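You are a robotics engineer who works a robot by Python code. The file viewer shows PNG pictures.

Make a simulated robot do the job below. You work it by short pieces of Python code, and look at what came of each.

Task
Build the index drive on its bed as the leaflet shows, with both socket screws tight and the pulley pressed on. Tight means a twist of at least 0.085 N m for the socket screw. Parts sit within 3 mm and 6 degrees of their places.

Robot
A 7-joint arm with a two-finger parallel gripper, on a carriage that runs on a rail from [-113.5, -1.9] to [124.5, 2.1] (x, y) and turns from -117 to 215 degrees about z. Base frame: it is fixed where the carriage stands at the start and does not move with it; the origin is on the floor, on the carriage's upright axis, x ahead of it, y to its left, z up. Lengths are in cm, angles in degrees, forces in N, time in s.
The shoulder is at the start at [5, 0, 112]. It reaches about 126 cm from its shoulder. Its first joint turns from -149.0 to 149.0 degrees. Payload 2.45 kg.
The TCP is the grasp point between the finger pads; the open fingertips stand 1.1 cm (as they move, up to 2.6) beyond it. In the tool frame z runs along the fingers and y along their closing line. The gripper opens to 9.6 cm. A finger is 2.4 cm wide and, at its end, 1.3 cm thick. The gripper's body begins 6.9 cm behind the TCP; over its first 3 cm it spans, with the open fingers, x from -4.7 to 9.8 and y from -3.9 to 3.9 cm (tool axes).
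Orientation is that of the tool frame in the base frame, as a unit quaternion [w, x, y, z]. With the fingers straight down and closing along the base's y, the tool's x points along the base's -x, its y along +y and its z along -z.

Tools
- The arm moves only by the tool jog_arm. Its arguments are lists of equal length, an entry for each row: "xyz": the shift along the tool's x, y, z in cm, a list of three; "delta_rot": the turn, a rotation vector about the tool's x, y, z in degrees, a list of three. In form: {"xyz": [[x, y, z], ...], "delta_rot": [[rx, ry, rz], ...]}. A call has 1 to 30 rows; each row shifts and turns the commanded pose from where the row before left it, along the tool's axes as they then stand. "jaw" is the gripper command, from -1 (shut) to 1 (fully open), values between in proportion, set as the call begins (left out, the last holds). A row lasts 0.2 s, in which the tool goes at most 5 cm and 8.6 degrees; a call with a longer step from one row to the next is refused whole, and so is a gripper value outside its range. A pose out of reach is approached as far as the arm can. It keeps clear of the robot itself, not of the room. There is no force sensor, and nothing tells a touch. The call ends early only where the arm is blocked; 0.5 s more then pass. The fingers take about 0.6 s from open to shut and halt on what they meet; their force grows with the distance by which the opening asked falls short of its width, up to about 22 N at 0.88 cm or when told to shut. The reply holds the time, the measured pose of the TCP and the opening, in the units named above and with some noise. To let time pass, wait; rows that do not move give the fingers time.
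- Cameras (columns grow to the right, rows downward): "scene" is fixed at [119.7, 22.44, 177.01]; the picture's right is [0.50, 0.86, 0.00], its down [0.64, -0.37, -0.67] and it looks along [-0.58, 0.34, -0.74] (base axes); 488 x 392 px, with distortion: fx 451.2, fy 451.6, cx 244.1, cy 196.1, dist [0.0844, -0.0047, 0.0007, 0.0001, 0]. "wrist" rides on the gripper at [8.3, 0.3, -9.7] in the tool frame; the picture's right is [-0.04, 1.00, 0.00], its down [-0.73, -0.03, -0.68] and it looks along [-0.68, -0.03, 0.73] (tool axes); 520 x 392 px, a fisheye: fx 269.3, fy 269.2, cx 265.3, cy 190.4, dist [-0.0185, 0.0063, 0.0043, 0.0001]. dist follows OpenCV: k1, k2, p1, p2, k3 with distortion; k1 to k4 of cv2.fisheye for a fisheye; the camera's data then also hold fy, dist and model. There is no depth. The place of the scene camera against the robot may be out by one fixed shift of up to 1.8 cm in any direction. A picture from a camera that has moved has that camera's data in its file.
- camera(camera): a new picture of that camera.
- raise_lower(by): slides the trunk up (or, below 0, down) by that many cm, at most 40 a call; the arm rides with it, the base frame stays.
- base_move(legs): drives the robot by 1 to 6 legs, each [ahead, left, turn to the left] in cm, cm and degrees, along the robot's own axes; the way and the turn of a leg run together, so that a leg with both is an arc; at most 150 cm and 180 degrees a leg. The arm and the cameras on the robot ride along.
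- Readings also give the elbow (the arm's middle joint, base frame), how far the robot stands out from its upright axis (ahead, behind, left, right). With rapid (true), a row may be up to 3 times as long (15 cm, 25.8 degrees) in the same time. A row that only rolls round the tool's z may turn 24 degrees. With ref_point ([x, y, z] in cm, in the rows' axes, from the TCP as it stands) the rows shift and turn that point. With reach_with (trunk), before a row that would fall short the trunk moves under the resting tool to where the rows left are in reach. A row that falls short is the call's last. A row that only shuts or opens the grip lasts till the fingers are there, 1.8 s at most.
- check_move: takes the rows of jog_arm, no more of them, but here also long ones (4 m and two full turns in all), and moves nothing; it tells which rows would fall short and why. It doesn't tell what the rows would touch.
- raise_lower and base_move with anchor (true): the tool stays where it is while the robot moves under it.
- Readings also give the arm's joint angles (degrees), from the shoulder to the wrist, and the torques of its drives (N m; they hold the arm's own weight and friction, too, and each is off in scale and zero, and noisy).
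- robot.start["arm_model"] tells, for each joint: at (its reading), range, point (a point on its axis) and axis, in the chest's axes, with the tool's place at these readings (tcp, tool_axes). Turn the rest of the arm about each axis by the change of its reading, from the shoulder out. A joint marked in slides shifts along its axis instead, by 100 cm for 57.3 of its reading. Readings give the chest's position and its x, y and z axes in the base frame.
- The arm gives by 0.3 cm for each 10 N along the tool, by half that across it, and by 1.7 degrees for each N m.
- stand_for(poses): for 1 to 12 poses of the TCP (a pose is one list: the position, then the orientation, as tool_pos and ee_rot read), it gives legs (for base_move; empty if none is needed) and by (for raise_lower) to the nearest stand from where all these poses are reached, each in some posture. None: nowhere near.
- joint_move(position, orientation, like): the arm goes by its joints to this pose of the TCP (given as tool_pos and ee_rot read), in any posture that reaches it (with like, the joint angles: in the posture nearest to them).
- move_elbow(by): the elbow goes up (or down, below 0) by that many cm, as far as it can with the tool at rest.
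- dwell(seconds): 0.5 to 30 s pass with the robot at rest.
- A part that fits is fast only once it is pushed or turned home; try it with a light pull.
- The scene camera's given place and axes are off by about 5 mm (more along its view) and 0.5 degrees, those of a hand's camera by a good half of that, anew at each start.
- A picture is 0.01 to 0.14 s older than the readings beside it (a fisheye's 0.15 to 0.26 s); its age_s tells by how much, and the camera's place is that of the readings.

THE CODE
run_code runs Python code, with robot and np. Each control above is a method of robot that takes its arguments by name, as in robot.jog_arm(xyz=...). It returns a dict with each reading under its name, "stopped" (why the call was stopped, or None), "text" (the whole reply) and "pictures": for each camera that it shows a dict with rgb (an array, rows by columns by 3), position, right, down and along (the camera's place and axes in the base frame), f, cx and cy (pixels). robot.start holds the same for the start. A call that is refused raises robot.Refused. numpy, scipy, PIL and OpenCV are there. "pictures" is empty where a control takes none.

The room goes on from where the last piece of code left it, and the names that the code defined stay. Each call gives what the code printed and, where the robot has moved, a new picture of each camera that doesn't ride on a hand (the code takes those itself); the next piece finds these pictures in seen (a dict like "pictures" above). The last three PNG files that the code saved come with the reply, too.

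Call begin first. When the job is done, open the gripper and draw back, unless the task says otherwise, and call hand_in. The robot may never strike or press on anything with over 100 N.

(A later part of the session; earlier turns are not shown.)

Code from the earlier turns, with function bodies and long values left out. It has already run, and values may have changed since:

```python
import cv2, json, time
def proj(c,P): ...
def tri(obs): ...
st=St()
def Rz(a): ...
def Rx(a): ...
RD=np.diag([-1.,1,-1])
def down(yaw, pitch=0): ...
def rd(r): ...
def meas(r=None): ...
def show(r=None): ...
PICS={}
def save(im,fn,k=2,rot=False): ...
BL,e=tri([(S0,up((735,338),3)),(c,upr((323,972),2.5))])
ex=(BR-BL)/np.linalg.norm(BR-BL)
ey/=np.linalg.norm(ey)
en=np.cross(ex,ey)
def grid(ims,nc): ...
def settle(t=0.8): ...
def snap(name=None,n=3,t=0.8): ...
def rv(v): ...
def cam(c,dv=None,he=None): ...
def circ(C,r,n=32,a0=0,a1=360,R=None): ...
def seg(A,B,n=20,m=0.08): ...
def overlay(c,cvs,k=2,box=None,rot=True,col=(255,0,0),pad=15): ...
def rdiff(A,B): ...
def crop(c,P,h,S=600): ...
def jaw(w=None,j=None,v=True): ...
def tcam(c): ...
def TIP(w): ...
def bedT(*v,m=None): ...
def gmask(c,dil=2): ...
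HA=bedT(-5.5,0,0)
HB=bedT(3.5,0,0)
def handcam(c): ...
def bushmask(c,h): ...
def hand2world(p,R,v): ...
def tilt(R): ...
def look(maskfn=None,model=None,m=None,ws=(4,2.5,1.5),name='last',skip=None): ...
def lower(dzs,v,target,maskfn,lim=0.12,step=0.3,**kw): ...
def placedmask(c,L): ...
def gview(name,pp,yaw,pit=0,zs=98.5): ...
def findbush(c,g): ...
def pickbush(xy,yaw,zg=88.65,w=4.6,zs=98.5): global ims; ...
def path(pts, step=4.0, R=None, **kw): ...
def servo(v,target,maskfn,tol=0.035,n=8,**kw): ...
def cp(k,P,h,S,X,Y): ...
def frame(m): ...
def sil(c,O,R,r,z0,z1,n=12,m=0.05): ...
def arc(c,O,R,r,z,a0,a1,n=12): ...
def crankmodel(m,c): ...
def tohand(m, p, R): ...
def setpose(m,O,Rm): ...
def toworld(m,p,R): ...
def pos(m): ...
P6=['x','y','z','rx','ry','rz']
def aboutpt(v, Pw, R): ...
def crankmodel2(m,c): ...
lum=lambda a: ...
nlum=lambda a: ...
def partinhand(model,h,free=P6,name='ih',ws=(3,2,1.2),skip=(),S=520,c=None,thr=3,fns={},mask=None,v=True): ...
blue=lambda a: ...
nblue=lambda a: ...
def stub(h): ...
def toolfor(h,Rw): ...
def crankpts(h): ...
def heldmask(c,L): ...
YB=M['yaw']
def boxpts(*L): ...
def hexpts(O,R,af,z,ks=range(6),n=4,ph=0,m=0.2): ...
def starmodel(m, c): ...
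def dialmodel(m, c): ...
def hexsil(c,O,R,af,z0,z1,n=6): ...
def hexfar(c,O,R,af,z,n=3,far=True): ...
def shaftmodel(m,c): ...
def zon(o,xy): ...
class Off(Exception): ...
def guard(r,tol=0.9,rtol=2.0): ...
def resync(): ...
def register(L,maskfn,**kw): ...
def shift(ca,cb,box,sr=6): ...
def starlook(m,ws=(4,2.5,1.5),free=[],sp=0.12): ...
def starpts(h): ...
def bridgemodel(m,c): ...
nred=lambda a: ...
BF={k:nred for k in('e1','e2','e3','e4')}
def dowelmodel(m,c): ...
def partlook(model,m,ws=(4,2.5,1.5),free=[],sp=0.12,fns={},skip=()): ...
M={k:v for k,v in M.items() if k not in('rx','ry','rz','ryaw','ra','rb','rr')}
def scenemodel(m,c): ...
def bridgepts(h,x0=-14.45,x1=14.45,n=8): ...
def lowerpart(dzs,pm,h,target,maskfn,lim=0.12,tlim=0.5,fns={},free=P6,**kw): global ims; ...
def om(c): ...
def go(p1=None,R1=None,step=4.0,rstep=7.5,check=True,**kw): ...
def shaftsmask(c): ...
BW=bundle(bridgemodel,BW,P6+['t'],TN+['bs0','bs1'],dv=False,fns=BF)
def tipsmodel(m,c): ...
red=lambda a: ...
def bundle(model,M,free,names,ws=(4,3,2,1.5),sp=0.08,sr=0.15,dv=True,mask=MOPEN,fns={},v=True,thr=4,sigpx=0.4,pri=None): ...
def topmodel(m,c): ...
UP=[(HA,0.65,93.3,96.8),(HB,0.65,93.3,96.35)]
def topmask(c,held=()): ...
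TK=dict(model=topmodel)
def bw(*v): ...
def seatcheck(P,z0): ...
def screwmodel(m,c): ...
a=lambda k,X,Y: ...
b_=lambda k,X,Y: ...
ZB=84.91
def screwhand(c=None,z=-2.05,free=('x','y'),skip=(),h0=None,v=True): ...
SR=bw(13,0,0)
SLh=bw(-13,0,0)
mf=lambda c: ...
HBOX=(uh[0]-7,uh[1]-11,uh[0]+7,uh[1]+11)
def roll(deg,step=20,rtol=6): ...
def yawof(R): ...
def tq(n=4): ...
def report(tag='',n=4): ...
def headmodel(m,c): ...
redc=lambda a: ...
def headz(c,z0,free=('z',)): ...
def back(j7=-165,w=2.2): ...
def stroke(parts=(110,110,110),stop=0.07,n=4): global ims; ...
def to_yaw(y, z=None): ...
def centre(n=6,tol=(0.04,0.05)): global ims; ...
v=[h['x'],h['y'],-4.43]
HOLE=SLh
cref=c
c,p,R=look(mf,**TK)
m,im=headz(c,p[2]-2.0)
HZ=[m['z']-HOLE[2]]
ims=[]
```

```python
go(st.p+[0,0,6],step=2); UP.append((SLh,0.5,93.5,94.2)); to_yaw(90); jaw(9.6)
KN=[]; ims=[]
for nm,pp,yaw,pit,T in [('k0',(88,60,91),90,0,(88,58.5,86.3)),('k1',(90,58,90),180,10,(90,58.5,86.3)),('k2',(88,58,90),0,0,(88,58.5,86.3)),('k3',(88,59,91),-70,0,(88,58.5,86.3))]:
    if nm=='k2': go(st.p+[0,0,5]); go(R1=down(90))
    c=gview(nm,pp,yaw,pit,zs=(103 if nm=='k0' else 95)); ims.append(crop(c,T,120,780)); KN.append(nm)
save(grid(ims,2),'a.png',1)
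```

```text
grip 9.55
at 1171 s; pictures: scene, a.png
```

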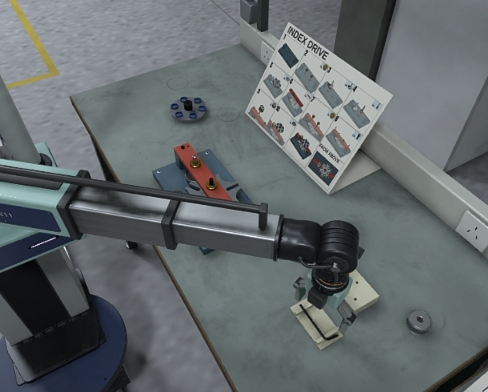

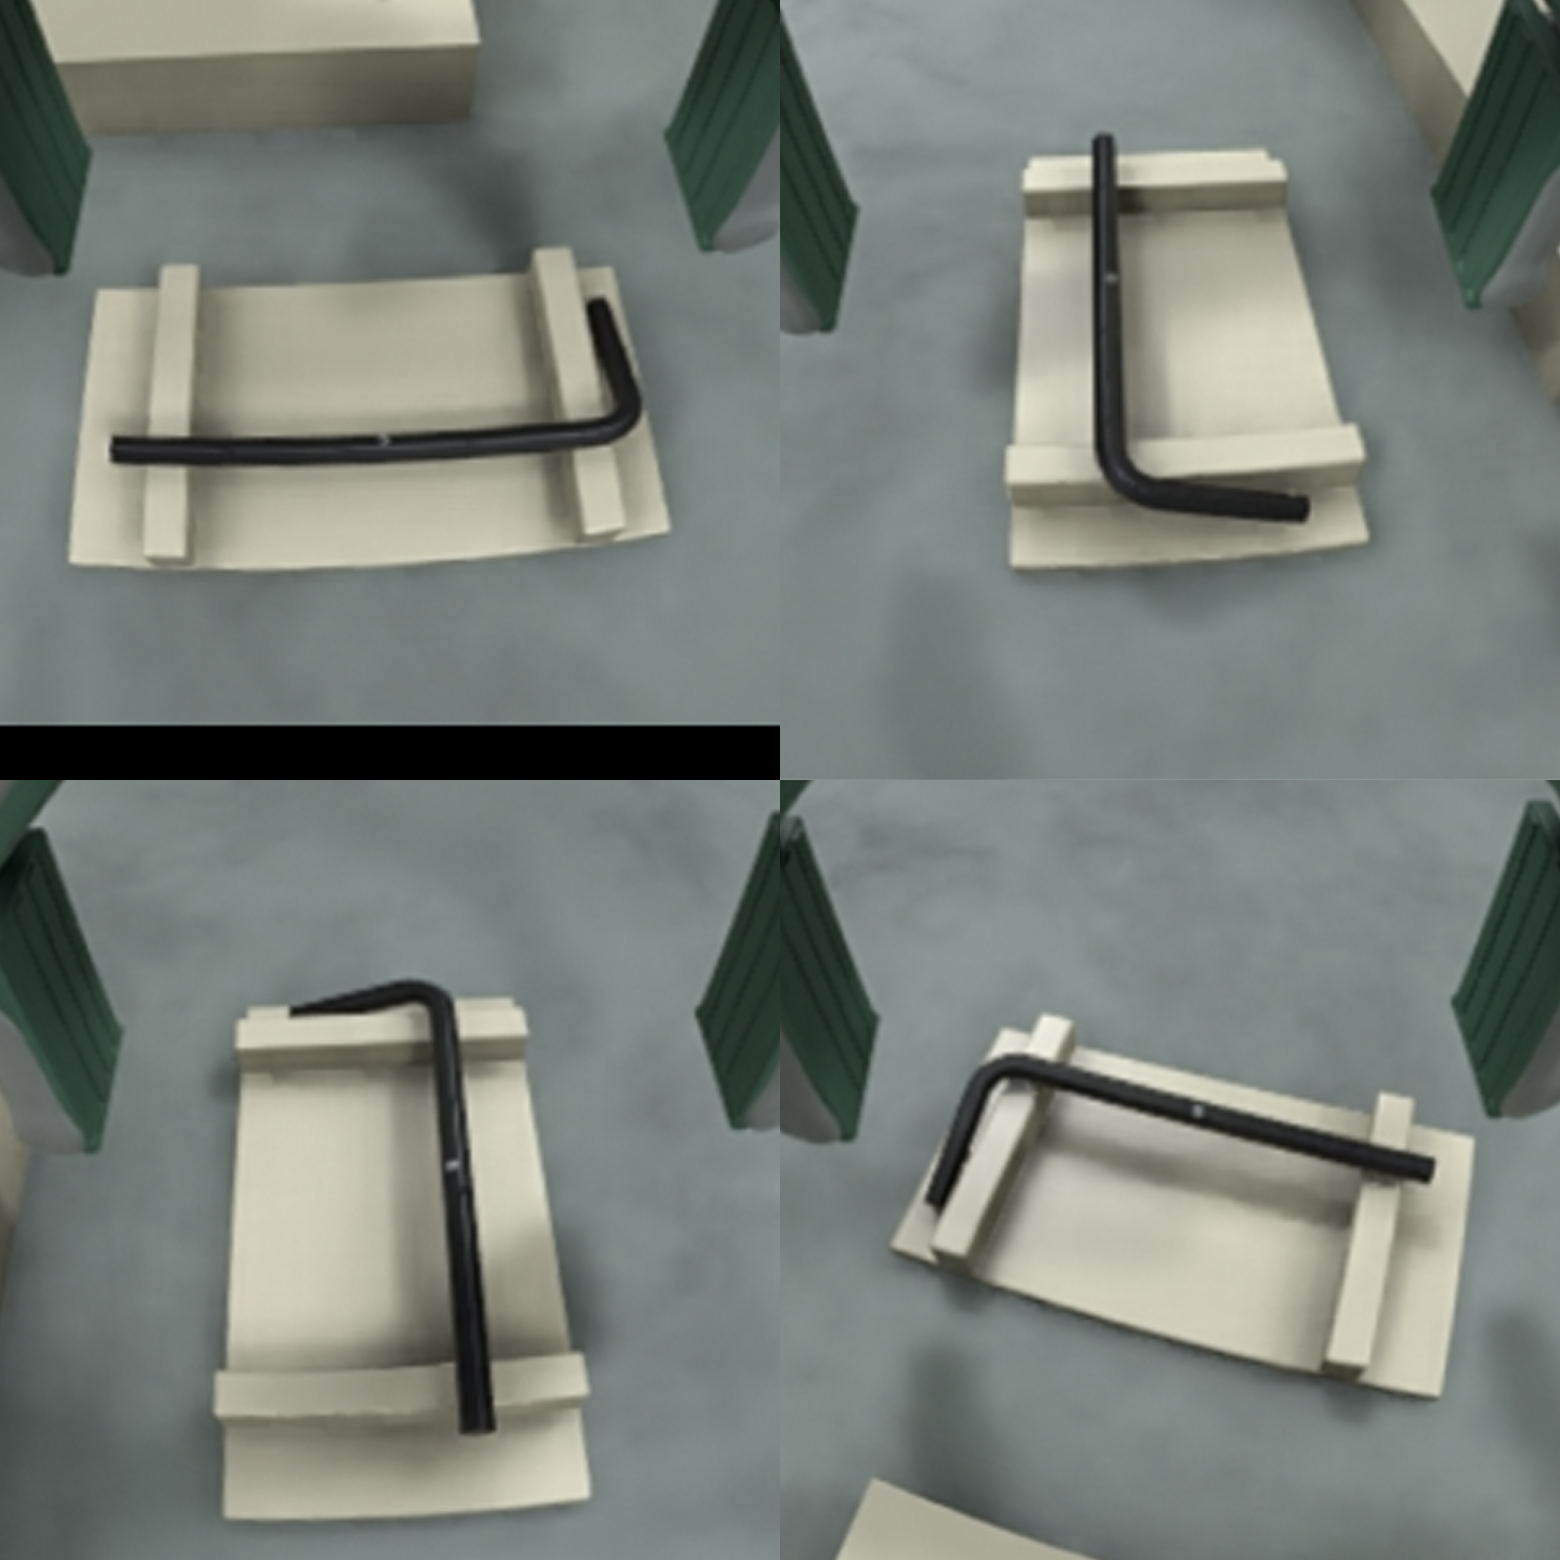

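```python
settle(0.5); show()
T0_=(88,58.5,86.3); a=lambda k,X,Y:cp(k,(90,58.5,86.3) if k=='k1' else T0_,120,780,X,Y)
LE,e=tri([a('k0',112,449),a('k1',323,139),a('k2',477,644),a('k3',653,390)]); print('long end',LE,e)
SE,e=tri([a('k0',598,303),a('k1',527,510),a('k3',153,420)]); print('short end',SE,e)
MK,e=tri([a('k0',384,440),a('k1',331,278),a('k2',453,385),a('k3',418,331)]); print('mark',MK,e)
def tube(c,P,T,r):
    V=P-c['position']; n=np.cross(T,V); n/=np.linalg.norm(n,axis=1)[:,None]
    return np.vstack([P-r*n,P+r*n]),np.vstack([T,-T])
def keymodel(m,c):
    # origin: where the two arms' axes meet; x along the long arm, -z along the short arm
    R=frame(m); O=pos(m); T=lambda *v:O+R@np.array(v,float); b=m['b']; cv={}
    cv['long']=tube(c,*seg(T(b+0.2,0,0),T(m['L']-0.15,0,0),30,0),m['r'])
    cv['short']=tube(c,*seg(T(0,0,-b-0.1),T(0,0,-m['S']+0.2),10,0),m['r2'])
    an=np.radians(np.linspace(10,80,5)); P=np.c_[b-b*np.sin(an),0*an,-b+b*np.cos(an)]; Tt=np.c_[-np.cos(an),0*an,-np.sin(an)]
    cv['bend']=tube(c,O+P@R.T,Tt@R.T,m['r'])
    for nm,E,d in(('le',T(m['L'],0,0),R[:,0]),('se',T(0,0,-m['S']),-R[:,2])):
        V=E-c['position']; V/=np.linalg.norm(V); n=np.cross(d,V); n/=np.linalg.norm(n); w=np.cross(n,d); w*=np.sign(w@(d-V*(d@V))+1e-9)
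        an=np.radians([-35,0,35]); cv[nm]=(E+0.24*(np.cos(an)[:,None]*w+np.sin(an)[:,None]*n),np.tile(-n,(3,1)))
    return cv
ux=(LE-MK); ux[2]=0; ux/=np.linalg.norm(ux); O=LE+ux*((SE-LE)@ux); uz=O-SE; S_=np.linalg.norm(uz); uz/=S_
KY=setpose(dict(L=np.linalg.norm(LE-O),S=S_,b=0.8,r=0.26,r2=0.26),O,np.c_[ux,np.cross(uz,ux),uz]); print(KY)
for k in KN: PICS[k]['mask']=gmask(PICS[k]); PICS[k]['dv']=np.zeros(6)
PICS['k2']['skip']=('short','se')
KY=bundle(keymodel,KY,P6+['L','S','b','r','r2'],KN,sp=0.07,sr=0.07,ws=(4,2.5,1.5)); print(frame(KY))
save(grid([overlay(k,keymodel(KY,cam(k)),700,'auto') for k in KN],2),'a.png',1)
def enh(im,g=0.5,hi=110): return (np.clip(im.astype(float)/hi,0,1)**g*255).astype(np.uint8)
save(grid([enh(crop('k2',LE,22,500)),enh(crop('k1',SE,22,500)),enh(crop('k1',pos(KY),22,500)),enh(crop('k0',MK,22,500)),enh(crop('k2',MK,22,500)),enh(crop('k3',SE,22,500))],3),'b.png',1)
```

```text
t 1171.6 pos [87.99 58.92 90.97] err [-0.01 -0.08 -0.03] rerr [-0.07 -0.09  0.04] grip 9.55 J [-47.9, 90.5, 9.4, 9.4, -0.1, -90.5, 117.9]  
long end [83.138 57.315 86.669] [2.06, 1.4, 0.62, 0.37]
short end [92.289 60.477 85.748] [1.48, 3.12, 1.31]
mark [87.781 57.416 86.821] [1.93, 2.08, 0.68, 0.44]
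{'L': np.float64(9.217501906590737), 'S': np.float64(3.102405474992699), 'b': 0.8, 'r': 0.26, 'r2': 0.26, 'x': np.float64(92.35345313198647), 'y': np.float64(57.51495489361682), 'z': np.float64(86.66900614361099), 'rx': np.float64(72.7071561719533), 'ry': np.float64(1.5749469304329153), 'rz': np.float64(-178.75908085304232)}
x=92.234(0.040) y=57.350(0.036) z=86.630(0.065) rx=71.675(0.390) ry=0.132(0.083) rz=-179.468(0.117) L=9.119(0.038) S=3.307(0.021) b=0.797(0.021) r=0.255(0.002) r2=0.248(0.004)
   k0 94 med|e| 0.14 [-0.047  0.069  0.034  0.011  0.002  0.012]
   k1 93 med|e| 0.09 [ 0.018 -0.101 -0.054 -0.013  0.005 -0.005]
   k2 73 med|e| 0.11 [ 0.035 -0.003  0.018 -0.001 -0.008 -0.008]
   k3 95 med|e| 0.09 [-0.005  0.036  0.002  0.003 -0.     0.003]
[[-1.     0.008  0.002]
 [-0.004 -0.314 -0.949]
 [-0.007 -0.949  0.314]]
at 1172 s; pictures: scene, a.png, b.png
```

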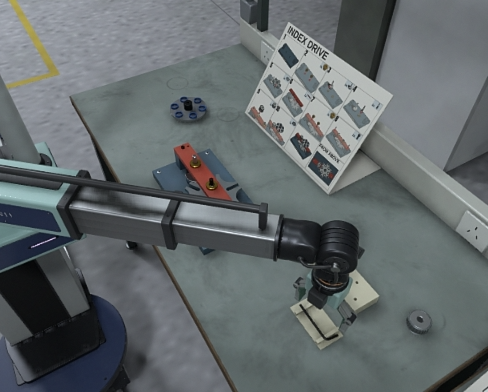

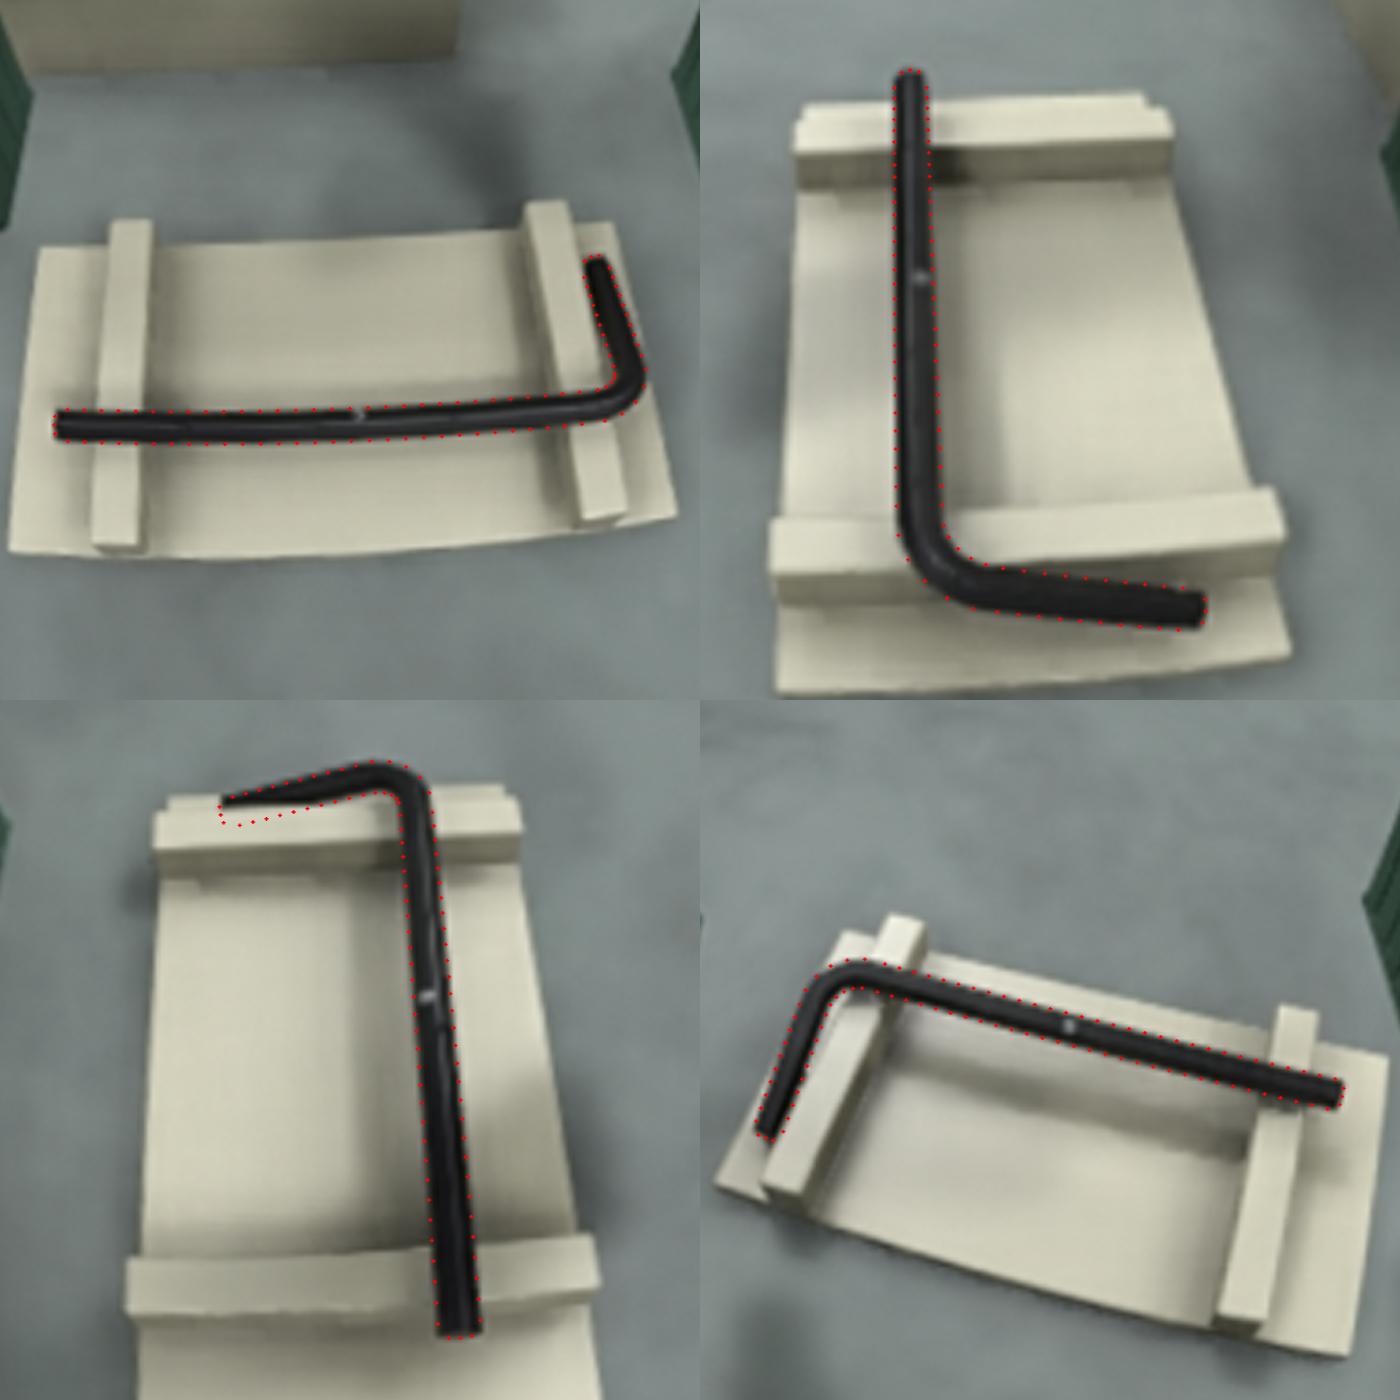

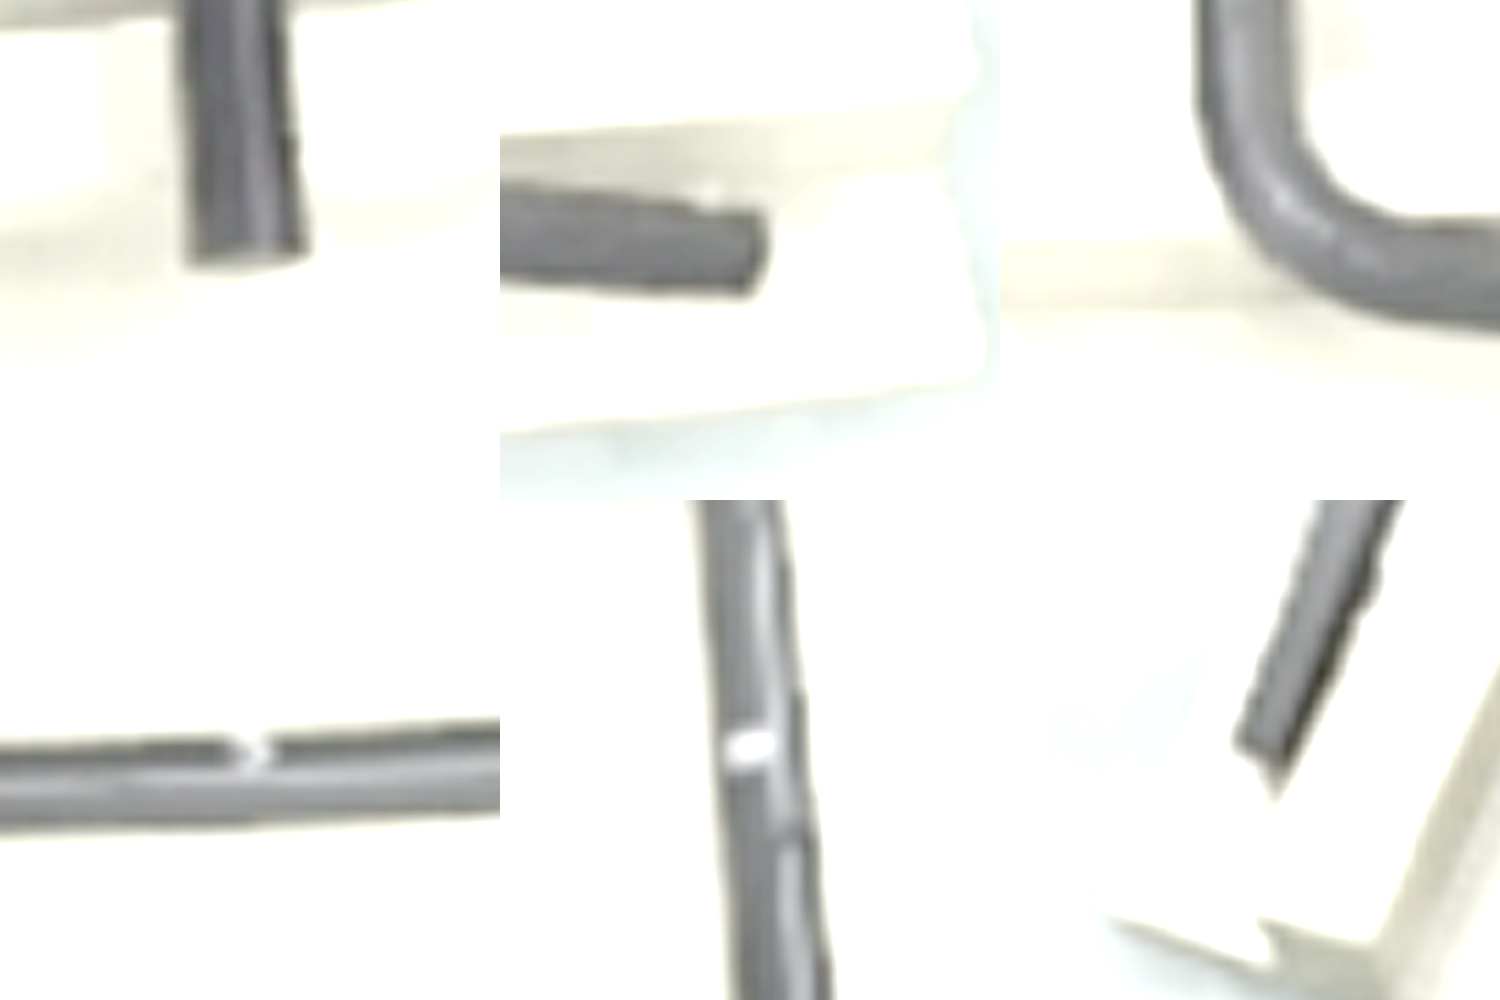

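```python
go(st.p+[0,0,5]); to_yaw(90); RN=[]; ims=[]
for nm,pp,yaw,pit in [('r0',(86,70,93),90,-8),('r1',(85,69,93),10,-5),('r2',(85,69,93),170,-5)]:
    c=gview(nm,pp,yaw,pit,zs=95); RN.append(nm); ims.append(crop(c,(85,69,87.4),110,520))
save(grid(ims,3),'a.png',1)
```

```text
at 1190 s; pictures: scene, a.png
```

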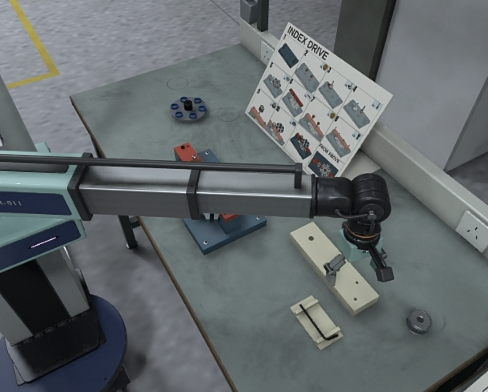

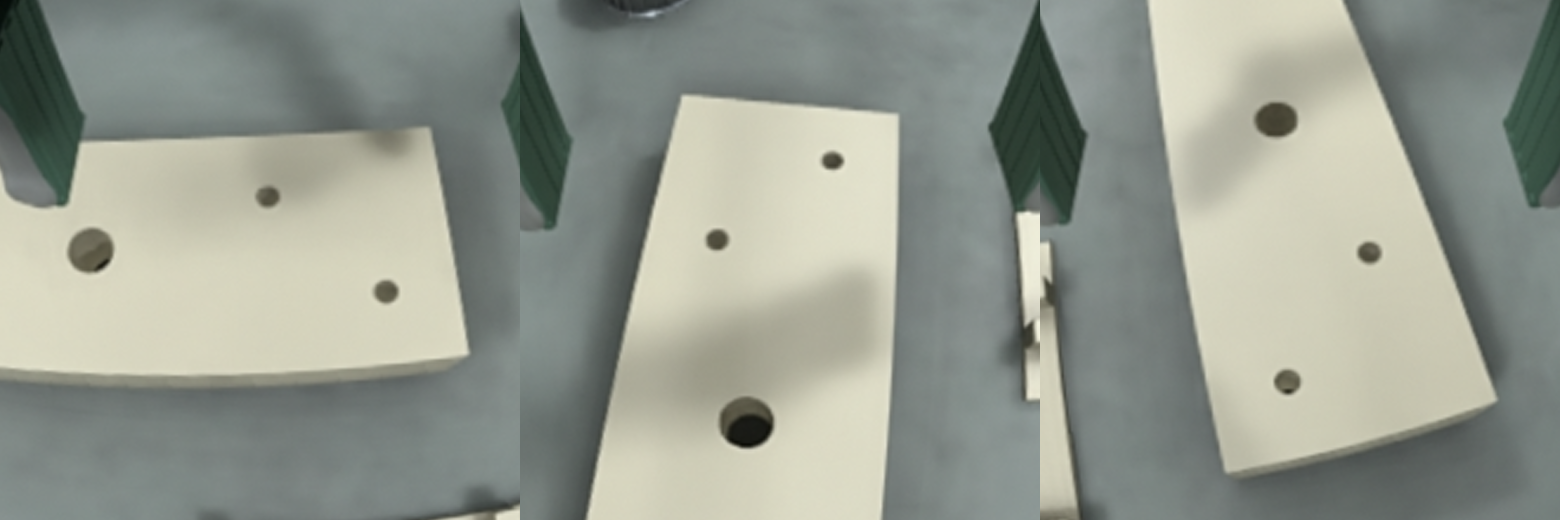

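```python
a=lambda k,X,Y:cp(k,(85,69,87.4),110,520,X,Y)
h1,e=tri([a('r0',386,291),a('r1',312,160),a('r2',247,381)]); print(h1,e)
h2,e=tri([a('r0',267,196),a('r1',197,240),a('r2',329,252)]); print(h2,e)
h3,e=tri([a('r0',91,249),a('r1',226,422),a('r2',236,119)]); print(h3,e)
c1,e=tri([a('r0',468,354),a('r1',379,114),a('r2',187,471)]); print(c1,e)
c2,e=tri([a('r0',430,128),a('r1',162,95),a('r2',457,400)]); print(c2,e)
def rackmodel(m,c):
    R=Rz(m['rz']); O=pos(m); T=lambda *v:O+R@np.array(v,float); C=R.T@(c['position']-O)
    cv=dict(h1=circ(T(0,0,0),m['rs'],16),h2=circ(T(m['x2'],m['y2'],0),m['rs'],16),h3=circ(T(m['x3'],m['y3'],0),m['rb'],20),h4=circ(T(m['x3']-10,m['y3'],0),m['rb'],20))
    cv['f']=seg(T(-20,m['yf'],0),T(m['xe'],m['yf'],0),30,0.03); cv['b']=seg(T(m['xe'],m['yb'],0),T(-20,m['yb'],0),30,0.03); cv['e']=seg(T(m['xe'],m['yf'],0),T(m['xe'],m['yb'],0),12,0.08); return cv
RK=dict(x=h1[0],y=h1[1],z=h1[2],rz=0,rs=0.33,rb=0.63,x2=h2[0]-h1[0],y2=h2[1]-h1[1],x3=h3[0]-h1[0],y3=h3[1]-h1[1],xe=(c1[0]+c2[0])/2-h1[0],yf=c1[1]-h1[1],yb=c2[1]-h1[1])
RF={'f':nlum,'b':nlum,'e':nlum,'*':lum}
RN2=RN+['k0','key','b4']
for k in RN2: PICS[k]['dv']=np.zeros(6); PICS[k]['mask']=gmask(PICS[k]); PICS[k]['skip']=()
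RK=bundle(rackmodel,RK,list(RK),RN2,sp=0.07,sr=0.07,fns=RF,ws=(3,2,1.2))
# look straight down the hole
R=down(90,-12); C=pos(RK)+[0,0,13.5]; go([st.p[0],st.p[1],97]); go(C-R@tcam('r0')['position'],R); c=snap('rh'); c['mask']=gmask(c); bundle(rackmodel,RK,[],[c],sp=0.1,sr=0.07,fns=RF); print(cam(c)['position']-pos(RK))
save(grid([overlay('r0',rackmodel(RK,cam('r0')),600,(*proj(cam('r0'),[84,69,87.4]),130)),crop(c,pos(RK),14,600)],2),'a.png',1)
cc=cam('r2'); d=cc['position']-pos(RK); print(d); save(crop('r2',pos(RK),12,600),'b.png',1)
```

```text
[88.335 67.887 87.617] [0.26, 0.51, 0.87]
[85.268 70.838 87.577] [0.26, 0.67, 0.7]
[80.309 69.251 87.583] [0.27, 0.63, 0.64]
[90.341 65.939 87.628] [0.36, 1.09, 1.86]
[90.237 72.922 87.575] [0.47, 0.31, 0.9]
x=88.298(0.030) y=67.930(0.030) z=87.588(0.034) rz=1.079(0.038) rs=0.314(0.002) rb=0.664(0.003) x2=-3.001(0.008) y2=3.002(0.008) x3=-8.002(0.012) y3=1.504(0.007) xe=1.999(0.007) yf=-1.997(0.006) yb=5.014(0.009)
   r0 138 med|e| 0.08 [-0.019  0.076 -0.047  0.026  0.003 -0.054]
   r1 101 med|e| 0.10 [-0.04   0.074 -0.016  0.006  0.01   0.045]
   r2 141 med|e| 0.09 [-0.035 -0.012  0.025 -0.006 -0.011  0.027]
   k0 101 med|e| 0.12 [-0.038 -0.04   0.031 -0.014  0.061 -0.017]
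   key 99 med|e| 0.15 [ 0.038  0.025 -0.03  -0.028 -0.048  0.044]
   b4 122 med|e| 0.07 [ 0.093 -0.124  0.037 -0.02  -0.009 -0.047]

    114 med|e| 0.11 [-0.077 -0.001 -0.006 -0.003  0.011 -0.065]
[-0.019 -0.019 13.488]
[ 3.486 -0.645 15.933]
at 1194 s; pictures: scene, a.png, b.png
```

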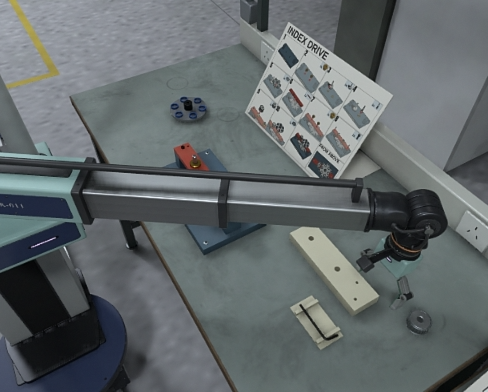

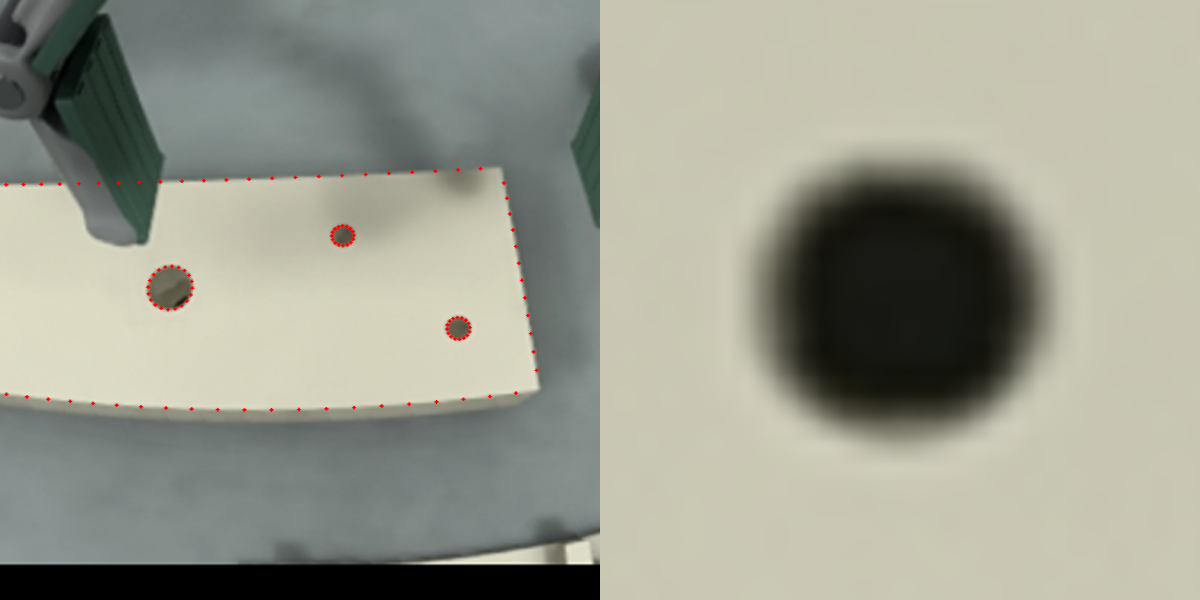

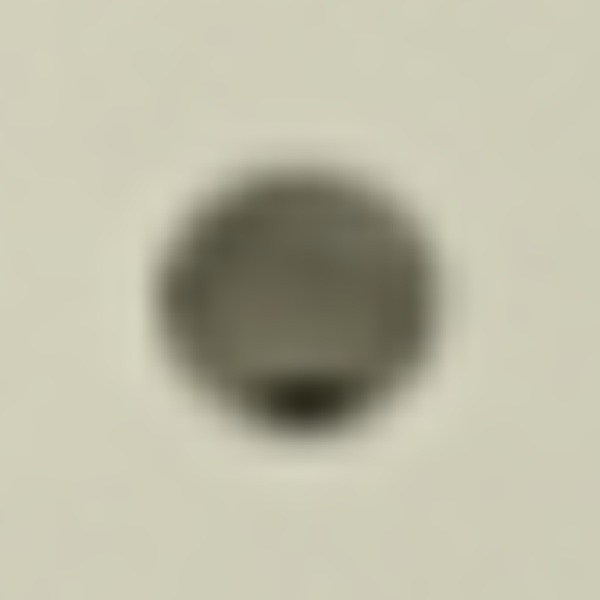

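```python
def sockview(name,H,yaw,pit=-14,h=6.5,n=12,dx=0.0):
    R=down(yaw,pit); C=H+[0,0,0.6+h]+Rz(yaw)@[-dx,0,0]; P=C-R@tcam('r0')['position']
    go([P[0],P[1],max(st.p[2],103)],R); go(P,step=2.5); c=snap(name,n=n); c['mask']=topmask(c); bundle(topmodel,M,[],[c],sp=0.12,sr=0.07,v=False,ws=(6,4,2)); print(name,cam(c)['position']-H,c['dv']); go([P[0],P[1],103]); return c
def topdown(c,H,half=0.75,res=300):
    cc=cam(c); g=np.arange(-half,half,1/res); P=H+np.stack([*np.meshgrid(g,-g),np.full((len(g),)*2,0.6)],-1); uv=proj(cc,P).astype(np.float32)
    return cv2.remap(c['img'].astype(np.float32),uv[...,0],uv[...,1],cv2.INTER_CUBIC)
def stretch(im,half=0.75):
    g=im[...,1:].mean(-1); n=len(g); r=np.hypot(*(np.mgrid[:n,:n]-n/2))*2*half/n; lo,hi=np.percentile(g[r<0.45],[0.5,99]); return np.repeat((np.clip((g-lo)/(hi-lo),0,1)*255).astype(np.uint8)[...,None],3,-1)
go([st.p[0],st.p[1],103],down(90)); go([70,58,103],down(30))
cR=sockview('soR',SR,0); go([45,55,104],down(90)); go([30,54,104],down(170)); cL=sockview('soL',SLh,180)
save(grid([np.clip(topdown(cR,SR),0,255).astype(np.uint8),stretch(topdown(cR,SR)),np.clip(topdown(cL,SLh),0,255).astype(np.uint8),stretch(topdown(cL,SLh))],2),'a.png',1.3)
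```

```text
soR [0.025 0.063 6.997] [ 0.043  0.022 -0.01   0.006 -0.032  0.022]
soL [-0.128 -0.146  7.014] [-0.057 -0.1   -0.074  0.108 -0.013 -0.018]
at 1215 s; pictures: scene, a.png
```

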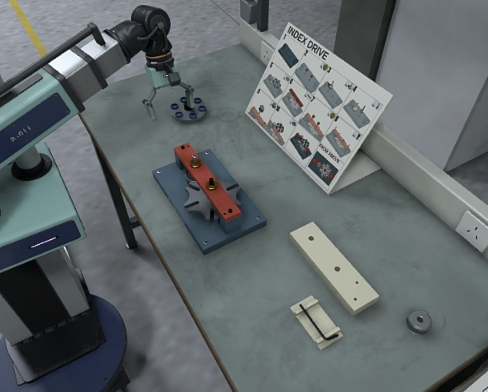

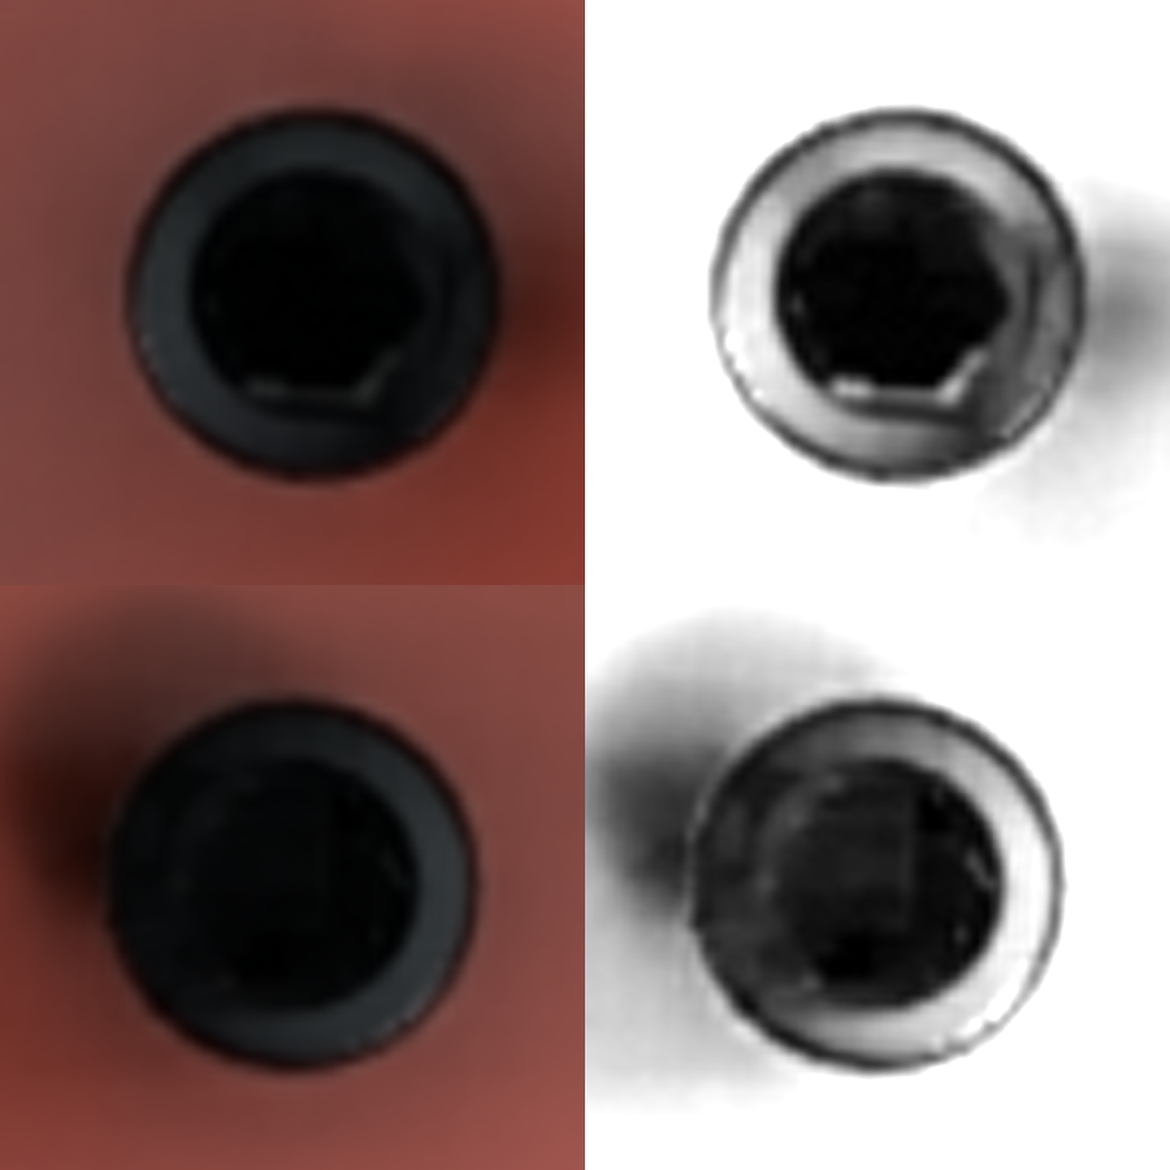

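```python
ims=[]
for i,(yaw,pit,h,dx) in enumerate([(90,-12,9.5,0),(130,-10,9,1.5),(40,-8,10.5,2.0),(-60,-14,9,0)]):
    if yaw<0: go(R1=down(0))
    c=sockview('soL%d'%i,SLh,yaw,pit,h=h,dx=dx); ims.append(stretch(topdown(c,SLh)))
save(grid(ims,2),'a.png',1.2)
```

```text
soL0 [-0.101 -0.067  9.983] [-0.153 -0.13  -0.096  0.021  0.005  0.078]
soL1 [ 0.832 -1.33   9.501] [-0.098 -0.144  0.05   0.073 -0.076  0.039]
time: 1230.8
tool_pos: [35.7, 55.47, 95.12]
ee_rot: [-0.049, -0.338, 0.939, -0.047]
grip_width: 9.66
joint angles: [-88.3, 94.2, 3.5, 3.5, 3.3, -101.5, 49.2]
joint torques: [-4.09, 0.61, 5.96, 3.96, 2.46, 3.17, -0.45]
elbow: [36.58, 48.5, 115.48]
joints allow a turn about the tool's z of: [120.0, -220.0]
trunk travel left (down, up): [-62.5, 8.5]
robot x, y, heading: [30.29, 0.32, -0.0]
stands out: [115.3, 165.0, 62.0, 21.9]
chest position: [30.4, 0.22, 111.98]
chest axes: [[1.0, 0.0011, -0.0002], [-0.0011, 1.0, 0.0024], [0.0002, -0.0024, 1.0]]
cmd [35.308 56.003 93.768] err [ 0.392 -0.533  1.352] [-1.858 -2.703 -0.186]
Traceback (most recent call last):
  File "code105", line 4, in sockview
    go([P[0],P[1],max(st.p[2],103)],R); go(P,step=2.5); c=snap(name,n=n); c['mask']=topmask(c); bundle(topmodel,M,[],[c],sp=0.12,sr=0.07,v=False,ws=(6,4,2)); print(name,cam(c)['position']-H,c['dv']); go([P[0],P[1],103]); return c
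                                        ~~^^^^^^^^^^^^
  File "code77", line 10, in go
    return _go(p1,R1,step,rstep,**kw)
  File "code52", line 18, in go
    guard(r,tol,rtol)
    ~~~~~^^^^^^^^^^^^
  File "code52", line 10, in guard
    print(r['text']); print('cmd',st.p,'err',p-st.p,rdiff(R,st.R)); raise Off('pose differs')
                                                                    ^^^^^^^^^^^^^^^^^^^^^^^^^
Off: pose differs
at 1231 s; pictures: scene
```

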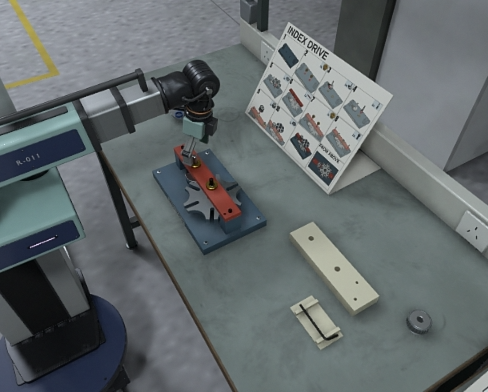

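```python
r=rd(robot.jog_arm(xyz=[(st.R.T@[0,0,1.5]).tolist()]*6,delta_rot=[[0,0,0]]*6)); st.p=st.p+[0,0,9]; settle(); show(); print(st.last['joint torques'])
p,R=meas()
if np.linalg.norm(p-st.p)>0.4: print('resync'); resync()
go([42,54,104],down(90)); c,p,R=look(topmask,name='chk',**TK); print(p-st.p,rdiff(R,st.R))
c['mask']=topmask(c)['#']; b=bundle(bridgemodel,BW,['x','y','z','rz'],[c],dv=False,fns=BF); print(pos(b)-pos(BW))
save(overlay(c,topmodel(M,cam(c)),2.5),'a.png',1); save(grid(ims,2),'b.png',1.2)
```

```text
t 1233.3 pos [ 35.32  55.79 102.74] err [ 0.012 -0.213 -0.028] rerr [ 0.01 -0.06  0.11] grip 9.58 J [-87.7, 102.0, 3.6, 3.6, 6.1, -107.3, 49.2]  
[-0.13, 18.79, 7.85, 4.58, 0.27, -0.23, -0.25]
[-0.1   -0.099 -0.031] [-0.175 -0.026  0.088]
x=44.548(0.010) y=53.750(0.007) z=93.529(0.014) rz=1.201(0.032)
    95 med|e| 0.10 
[ 0.013  0.021 -0.011]
at 1236 s; pictures: scene, a.png, b.png
```

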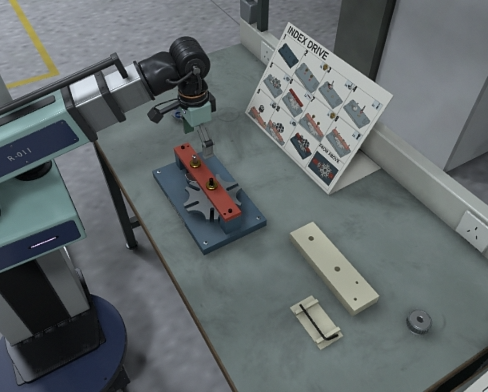

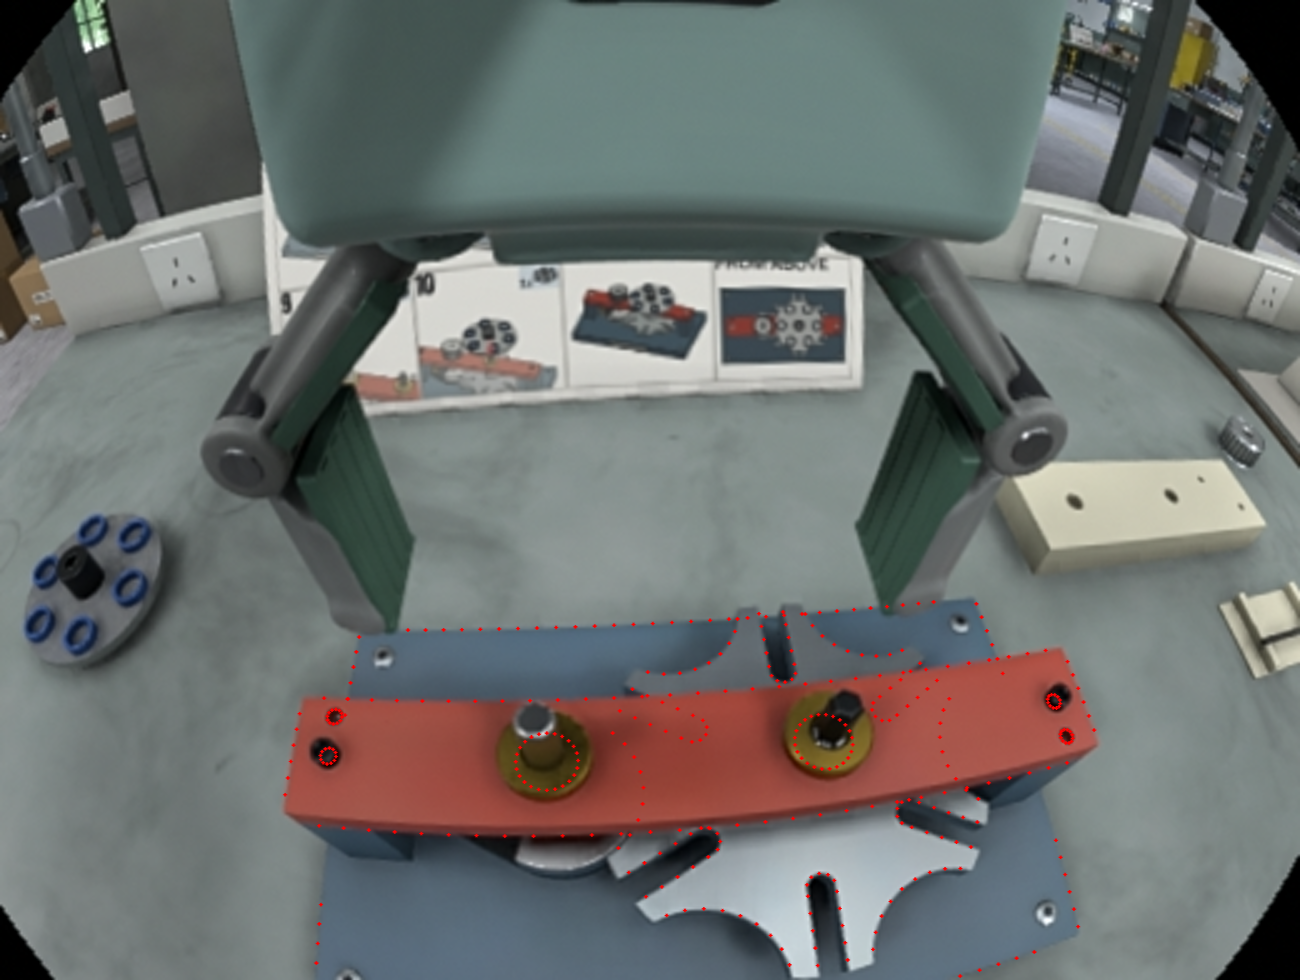

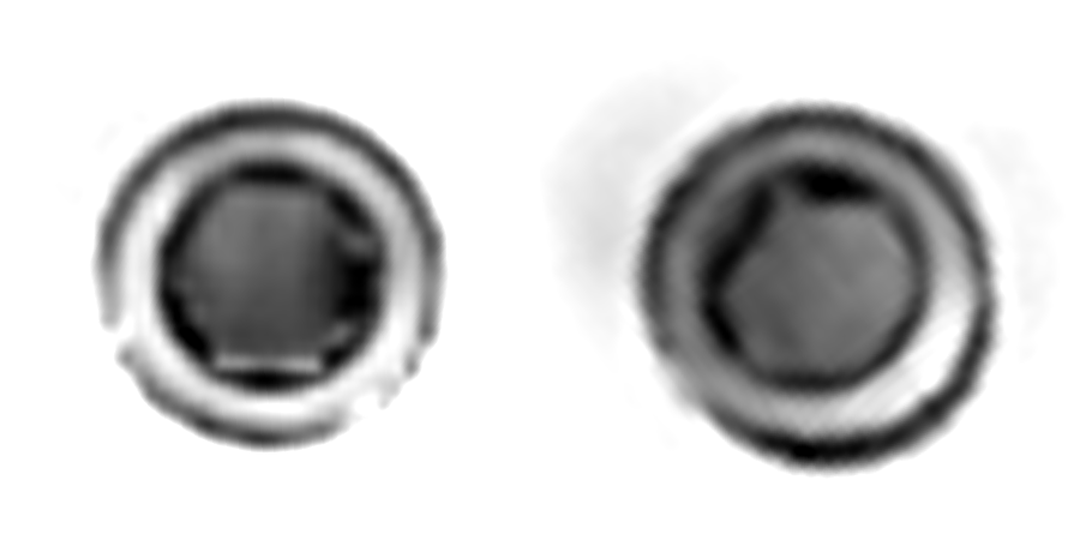

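```python
def boxgrid(x,y,z,s=0.4):
    g=[np.linspace(a,b,max(2,int(abs(b-a)/s)+2)) for a,b in(x,y,z)]; return np.stack(np.meshgrid(*g),-1).reshape(-1,3)
def handpts(w):
    t=TIP(w); P=[boxgrid((-4.7,9.8),(-3.9,3.9),(-6.9,-9.9),0.7),boxgrid((-5.5,11),(-5.5,5.5),(-9.9,-27),1.2)]
    for s in(-1,1):
        P.append(boxgrid((-1.2,1.2),(s*w/2,s*(w/2+1.3)),(t,t-3.9),0.3)); P.append(boxgrid((-1.4,1.4),(s*(w/2+0.3),s*(w/2+2.0)),(t-3.3,t-4.9),0.4))
        for a in np.linspace(0,1,6): y=(1-a)*(w/2+1.15)+a*2.4; z=(1-a)*(t-4.1)+a*-6.9; P.append(boxgrid((-1.3,1.3),(s*(y-0.9),s*(y+1.0)),(z,z+0.1),0.5))
    return np.vstack(P)
def sdbox(P,C,H,R=np.eye(3)):
    q=np.abs((P-C)@R)-H; return np.linalg.norm(np.maximum(q,0),axis=1)+np.minimum(q.max(1),0)
def sdcyl(P,C,r,z0,z1):
    q=np.c_[np.hypot(P[:,0]-C[0],P[:,1]-C[1])-r,np.abs(P[:,2]-(z0+z1)/2)-(z1-z0)/2]; return np.linalg.norm(np.maximum(q,0),axis=1)+np.minimum(q.max(1),0)
RB_=Rz(YB)
OBS={'bench':lambda P:P[:,2]-ZB,'bed':lambda P:sdbox(P,bedT(0,0,-1.2),[15.5,9,1.2],RB_),'bridge':lambda P:sdbox(P,bedT(0,0,3.1),[14.4,2.2,3.12],RB_),
 'star':lambda P:sdcyl(P,HB,7.9,88,90.1),'disc':lambda P:sdcyl(P,HA,3,88,90.3),'shA':lambda P:sdcyl(P,HA,0.6,90,96.75),'shB':lambda P:sdcyl(P,HB,0.6,90,96.3),
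 'buA':lambda P:sdcyl(P,HA,1.5,93,94.35),'buB':lambda P:sdcyl(P,HB,1.5,93,94.35),'scR':lambda P:sdcyl(P,SR,0.5,93,94.15),'scL':lambda P:sdcyl(P,SLh,0.5,93,94.15),
 'rack':lambda P:sdbox(P,pos(RK)+RB_@[-10,1.5,-1.35],[12,3.5,1.35],RB_),'tray':lambda P:sdbox(P,np.array([87.7,58.5,85.1]),[5.9,3.1,0.25]),
 'rail1':lambda P:sdbox(P,np.array([84.0,58.5,85.6]),[0.45,3.1,0.77]),'rail2':lambda P:sdbox(P,np.array([91.2,58.6,85.6]),[0.45,3.1,0.77]),
 'pulley':lambda P:sdcyl(P,(99,76.5),2.6,84,87.5),'dial':lambda P:sdcyl(P,(7.5,65.6),6,84,88.6),
 'leaflet':lambda P:sdbox(P,BL+21*ex+14.5*ey-0.5*en,[21.5,15.5,0.7],np.c_[ex,ey,en])}
def clear(p,R,w,top=3,ign=()):
    P=np.array(p)+handpts(w)@R.T; d=sorted((float(f(P).min()),k) for k,f in OBS.items() if k not in ign); return [(k,round(a,2)) for a,k in d[:top]]
_go2=go
def go(p1=None,R1=None,step=4.0,rstep=7.5,margin=0.03,ign=(),**kw):
    p1_=st.p.copy() if p1 is None else np.array(p1,float); R1_=st.R.copy() if R1 is None else R1
    rvv=rdiff(R1_,st.R); n=int(max(1,np.linalg.norm(p1_-st.p)/1.0,np.linalg.norm(rvv)/4))
    for i in range(1,n+1):
        k,d=clear(st.p+(p1_-st.p)*i/n,rv(rvv*i/n)@st.R,st.last['grip_width'],1,ign)[0]
        if d<margin: raise Off('would come within %.2f of %s; not moved'%(d,k))
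    return _go2(p1,R1,step,rstep,**kw)
print('bump pose',clear([35.308,56.003,93.768],down(40,-8),9.6))
# rest rails
a=lambda k,X,Y:cp(k,(90,58.5,86.3) if k=='k1' else T0_,120,780,X,Y)
for nm,o in [('rail2 front right',[a('k0',623,527),a('k1',226,474),a('k3',262,234)]),('rail1 front left',[a('k0',143,554),a('k2',588,611),a('k3',633,316)]),('tray front right',[a('k0',669,529),a('k1',231,568),a('k3',221,250)]),('tray back left',[a('k0',97,290),a('k2',223,737),a('k3',660,615)])]: print(nm,tri(o))
# grasp: tool y normal to a flat, hand x along the long arm, camera on the bend's side
KR=frame(KY); GD=5.2; GZ=2.0
Hk=KR@Rx(-60)   # candidate hand frames (x ahead, y left, z up)
for s in(60,-60): print(s,(KR@Rx(s))[:,2])
```

```text
bump pose [('bridge', -1.01), ('buA', -0.67), ('shA', -0.04)]
rail2 front right (array([91.779, 55.658, 86.324]), [2.16, 2.21, 0.42])
rail1 front left (array([83.702, 55.432, 86.257]), [0.75, 1.22, 0.76])
tray front right (array([92.96 , 55.687, 85.31 ]), [1.25, 1.63, 0.22])
tray back left (array([81.957, 61.3  , 85.307]), [0.74, 1.46, 0.87])
60 [-0.006 -0.202  0.979]
-60 [ 0.008 -0.747 -0.665]
at 1236 s; pictures: none, as the robot has not moved
```

```python
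OBS['tray']=lambda P:sdbox(P,np.array([87.45,58.5,85.06]),[5.6,3.0,0.25]); OBS['rail1']=lambda P:sdbox(P,np.array([84.1,58.45,85.6]),[0.42,3.0,0.72]); OBS['rail2']=lambda P:sdbox(P,np.array([91.35,58.6,85.6]),[0.42,3.0,0.72])
GD=4.3; Hk=KR@Rx(60); Rk=Hk@RD; Gk=pos(KY)+KR[:,0]*GD; Pk=aboutpt([0,0,-1.95],Gk,Rk); print(Pk,clear(Pk,Rk,1.7))
go([70,56,103],down(130)); go(Pk+[0,-1,8],Rk); jaw(1.7); go(Pk+Hk[:,2]*2.0,step=2)
c,p,R=partlook(keymodel,KY); go(Pk+Hk[:,2]*0.0-(p-st.p),step=0.6); c,p,R=partlook(keymodel,KY); hy=tohand(KY,p,R); print(pos(hy),hand2world(p,R,[0,0,-1.95])-Gk,rdiff(R,Rk))
save(overlay(c,keymodel(KY,cam(c)),900,'auto'),'a.png',1)
```

```text
[87.922 56.937 88.509] [('tray', 0.29), ('bench', 0.64), ('rail2', 1.78)]
grip 1.68 

    90 med|e| 0.24 [-0.201  0.075  0.015  0.007 -0.012  0.021]
[-0.122  0.002  0.079] [-0.064 -0.201 -0.017]

    91 med|e| 0.20 [-0.083  0.15   0.045  0.007 -0.016  0.016]
[-0.091  0.082  0.053] [-0.079 -0.229 -0.092]
[-4.261  0.067 -1.926] [ 0.039  0.077 -0.027] [-0.079 -0.229 -0.092]
at 1246 s; pictures: scene, a.png
```

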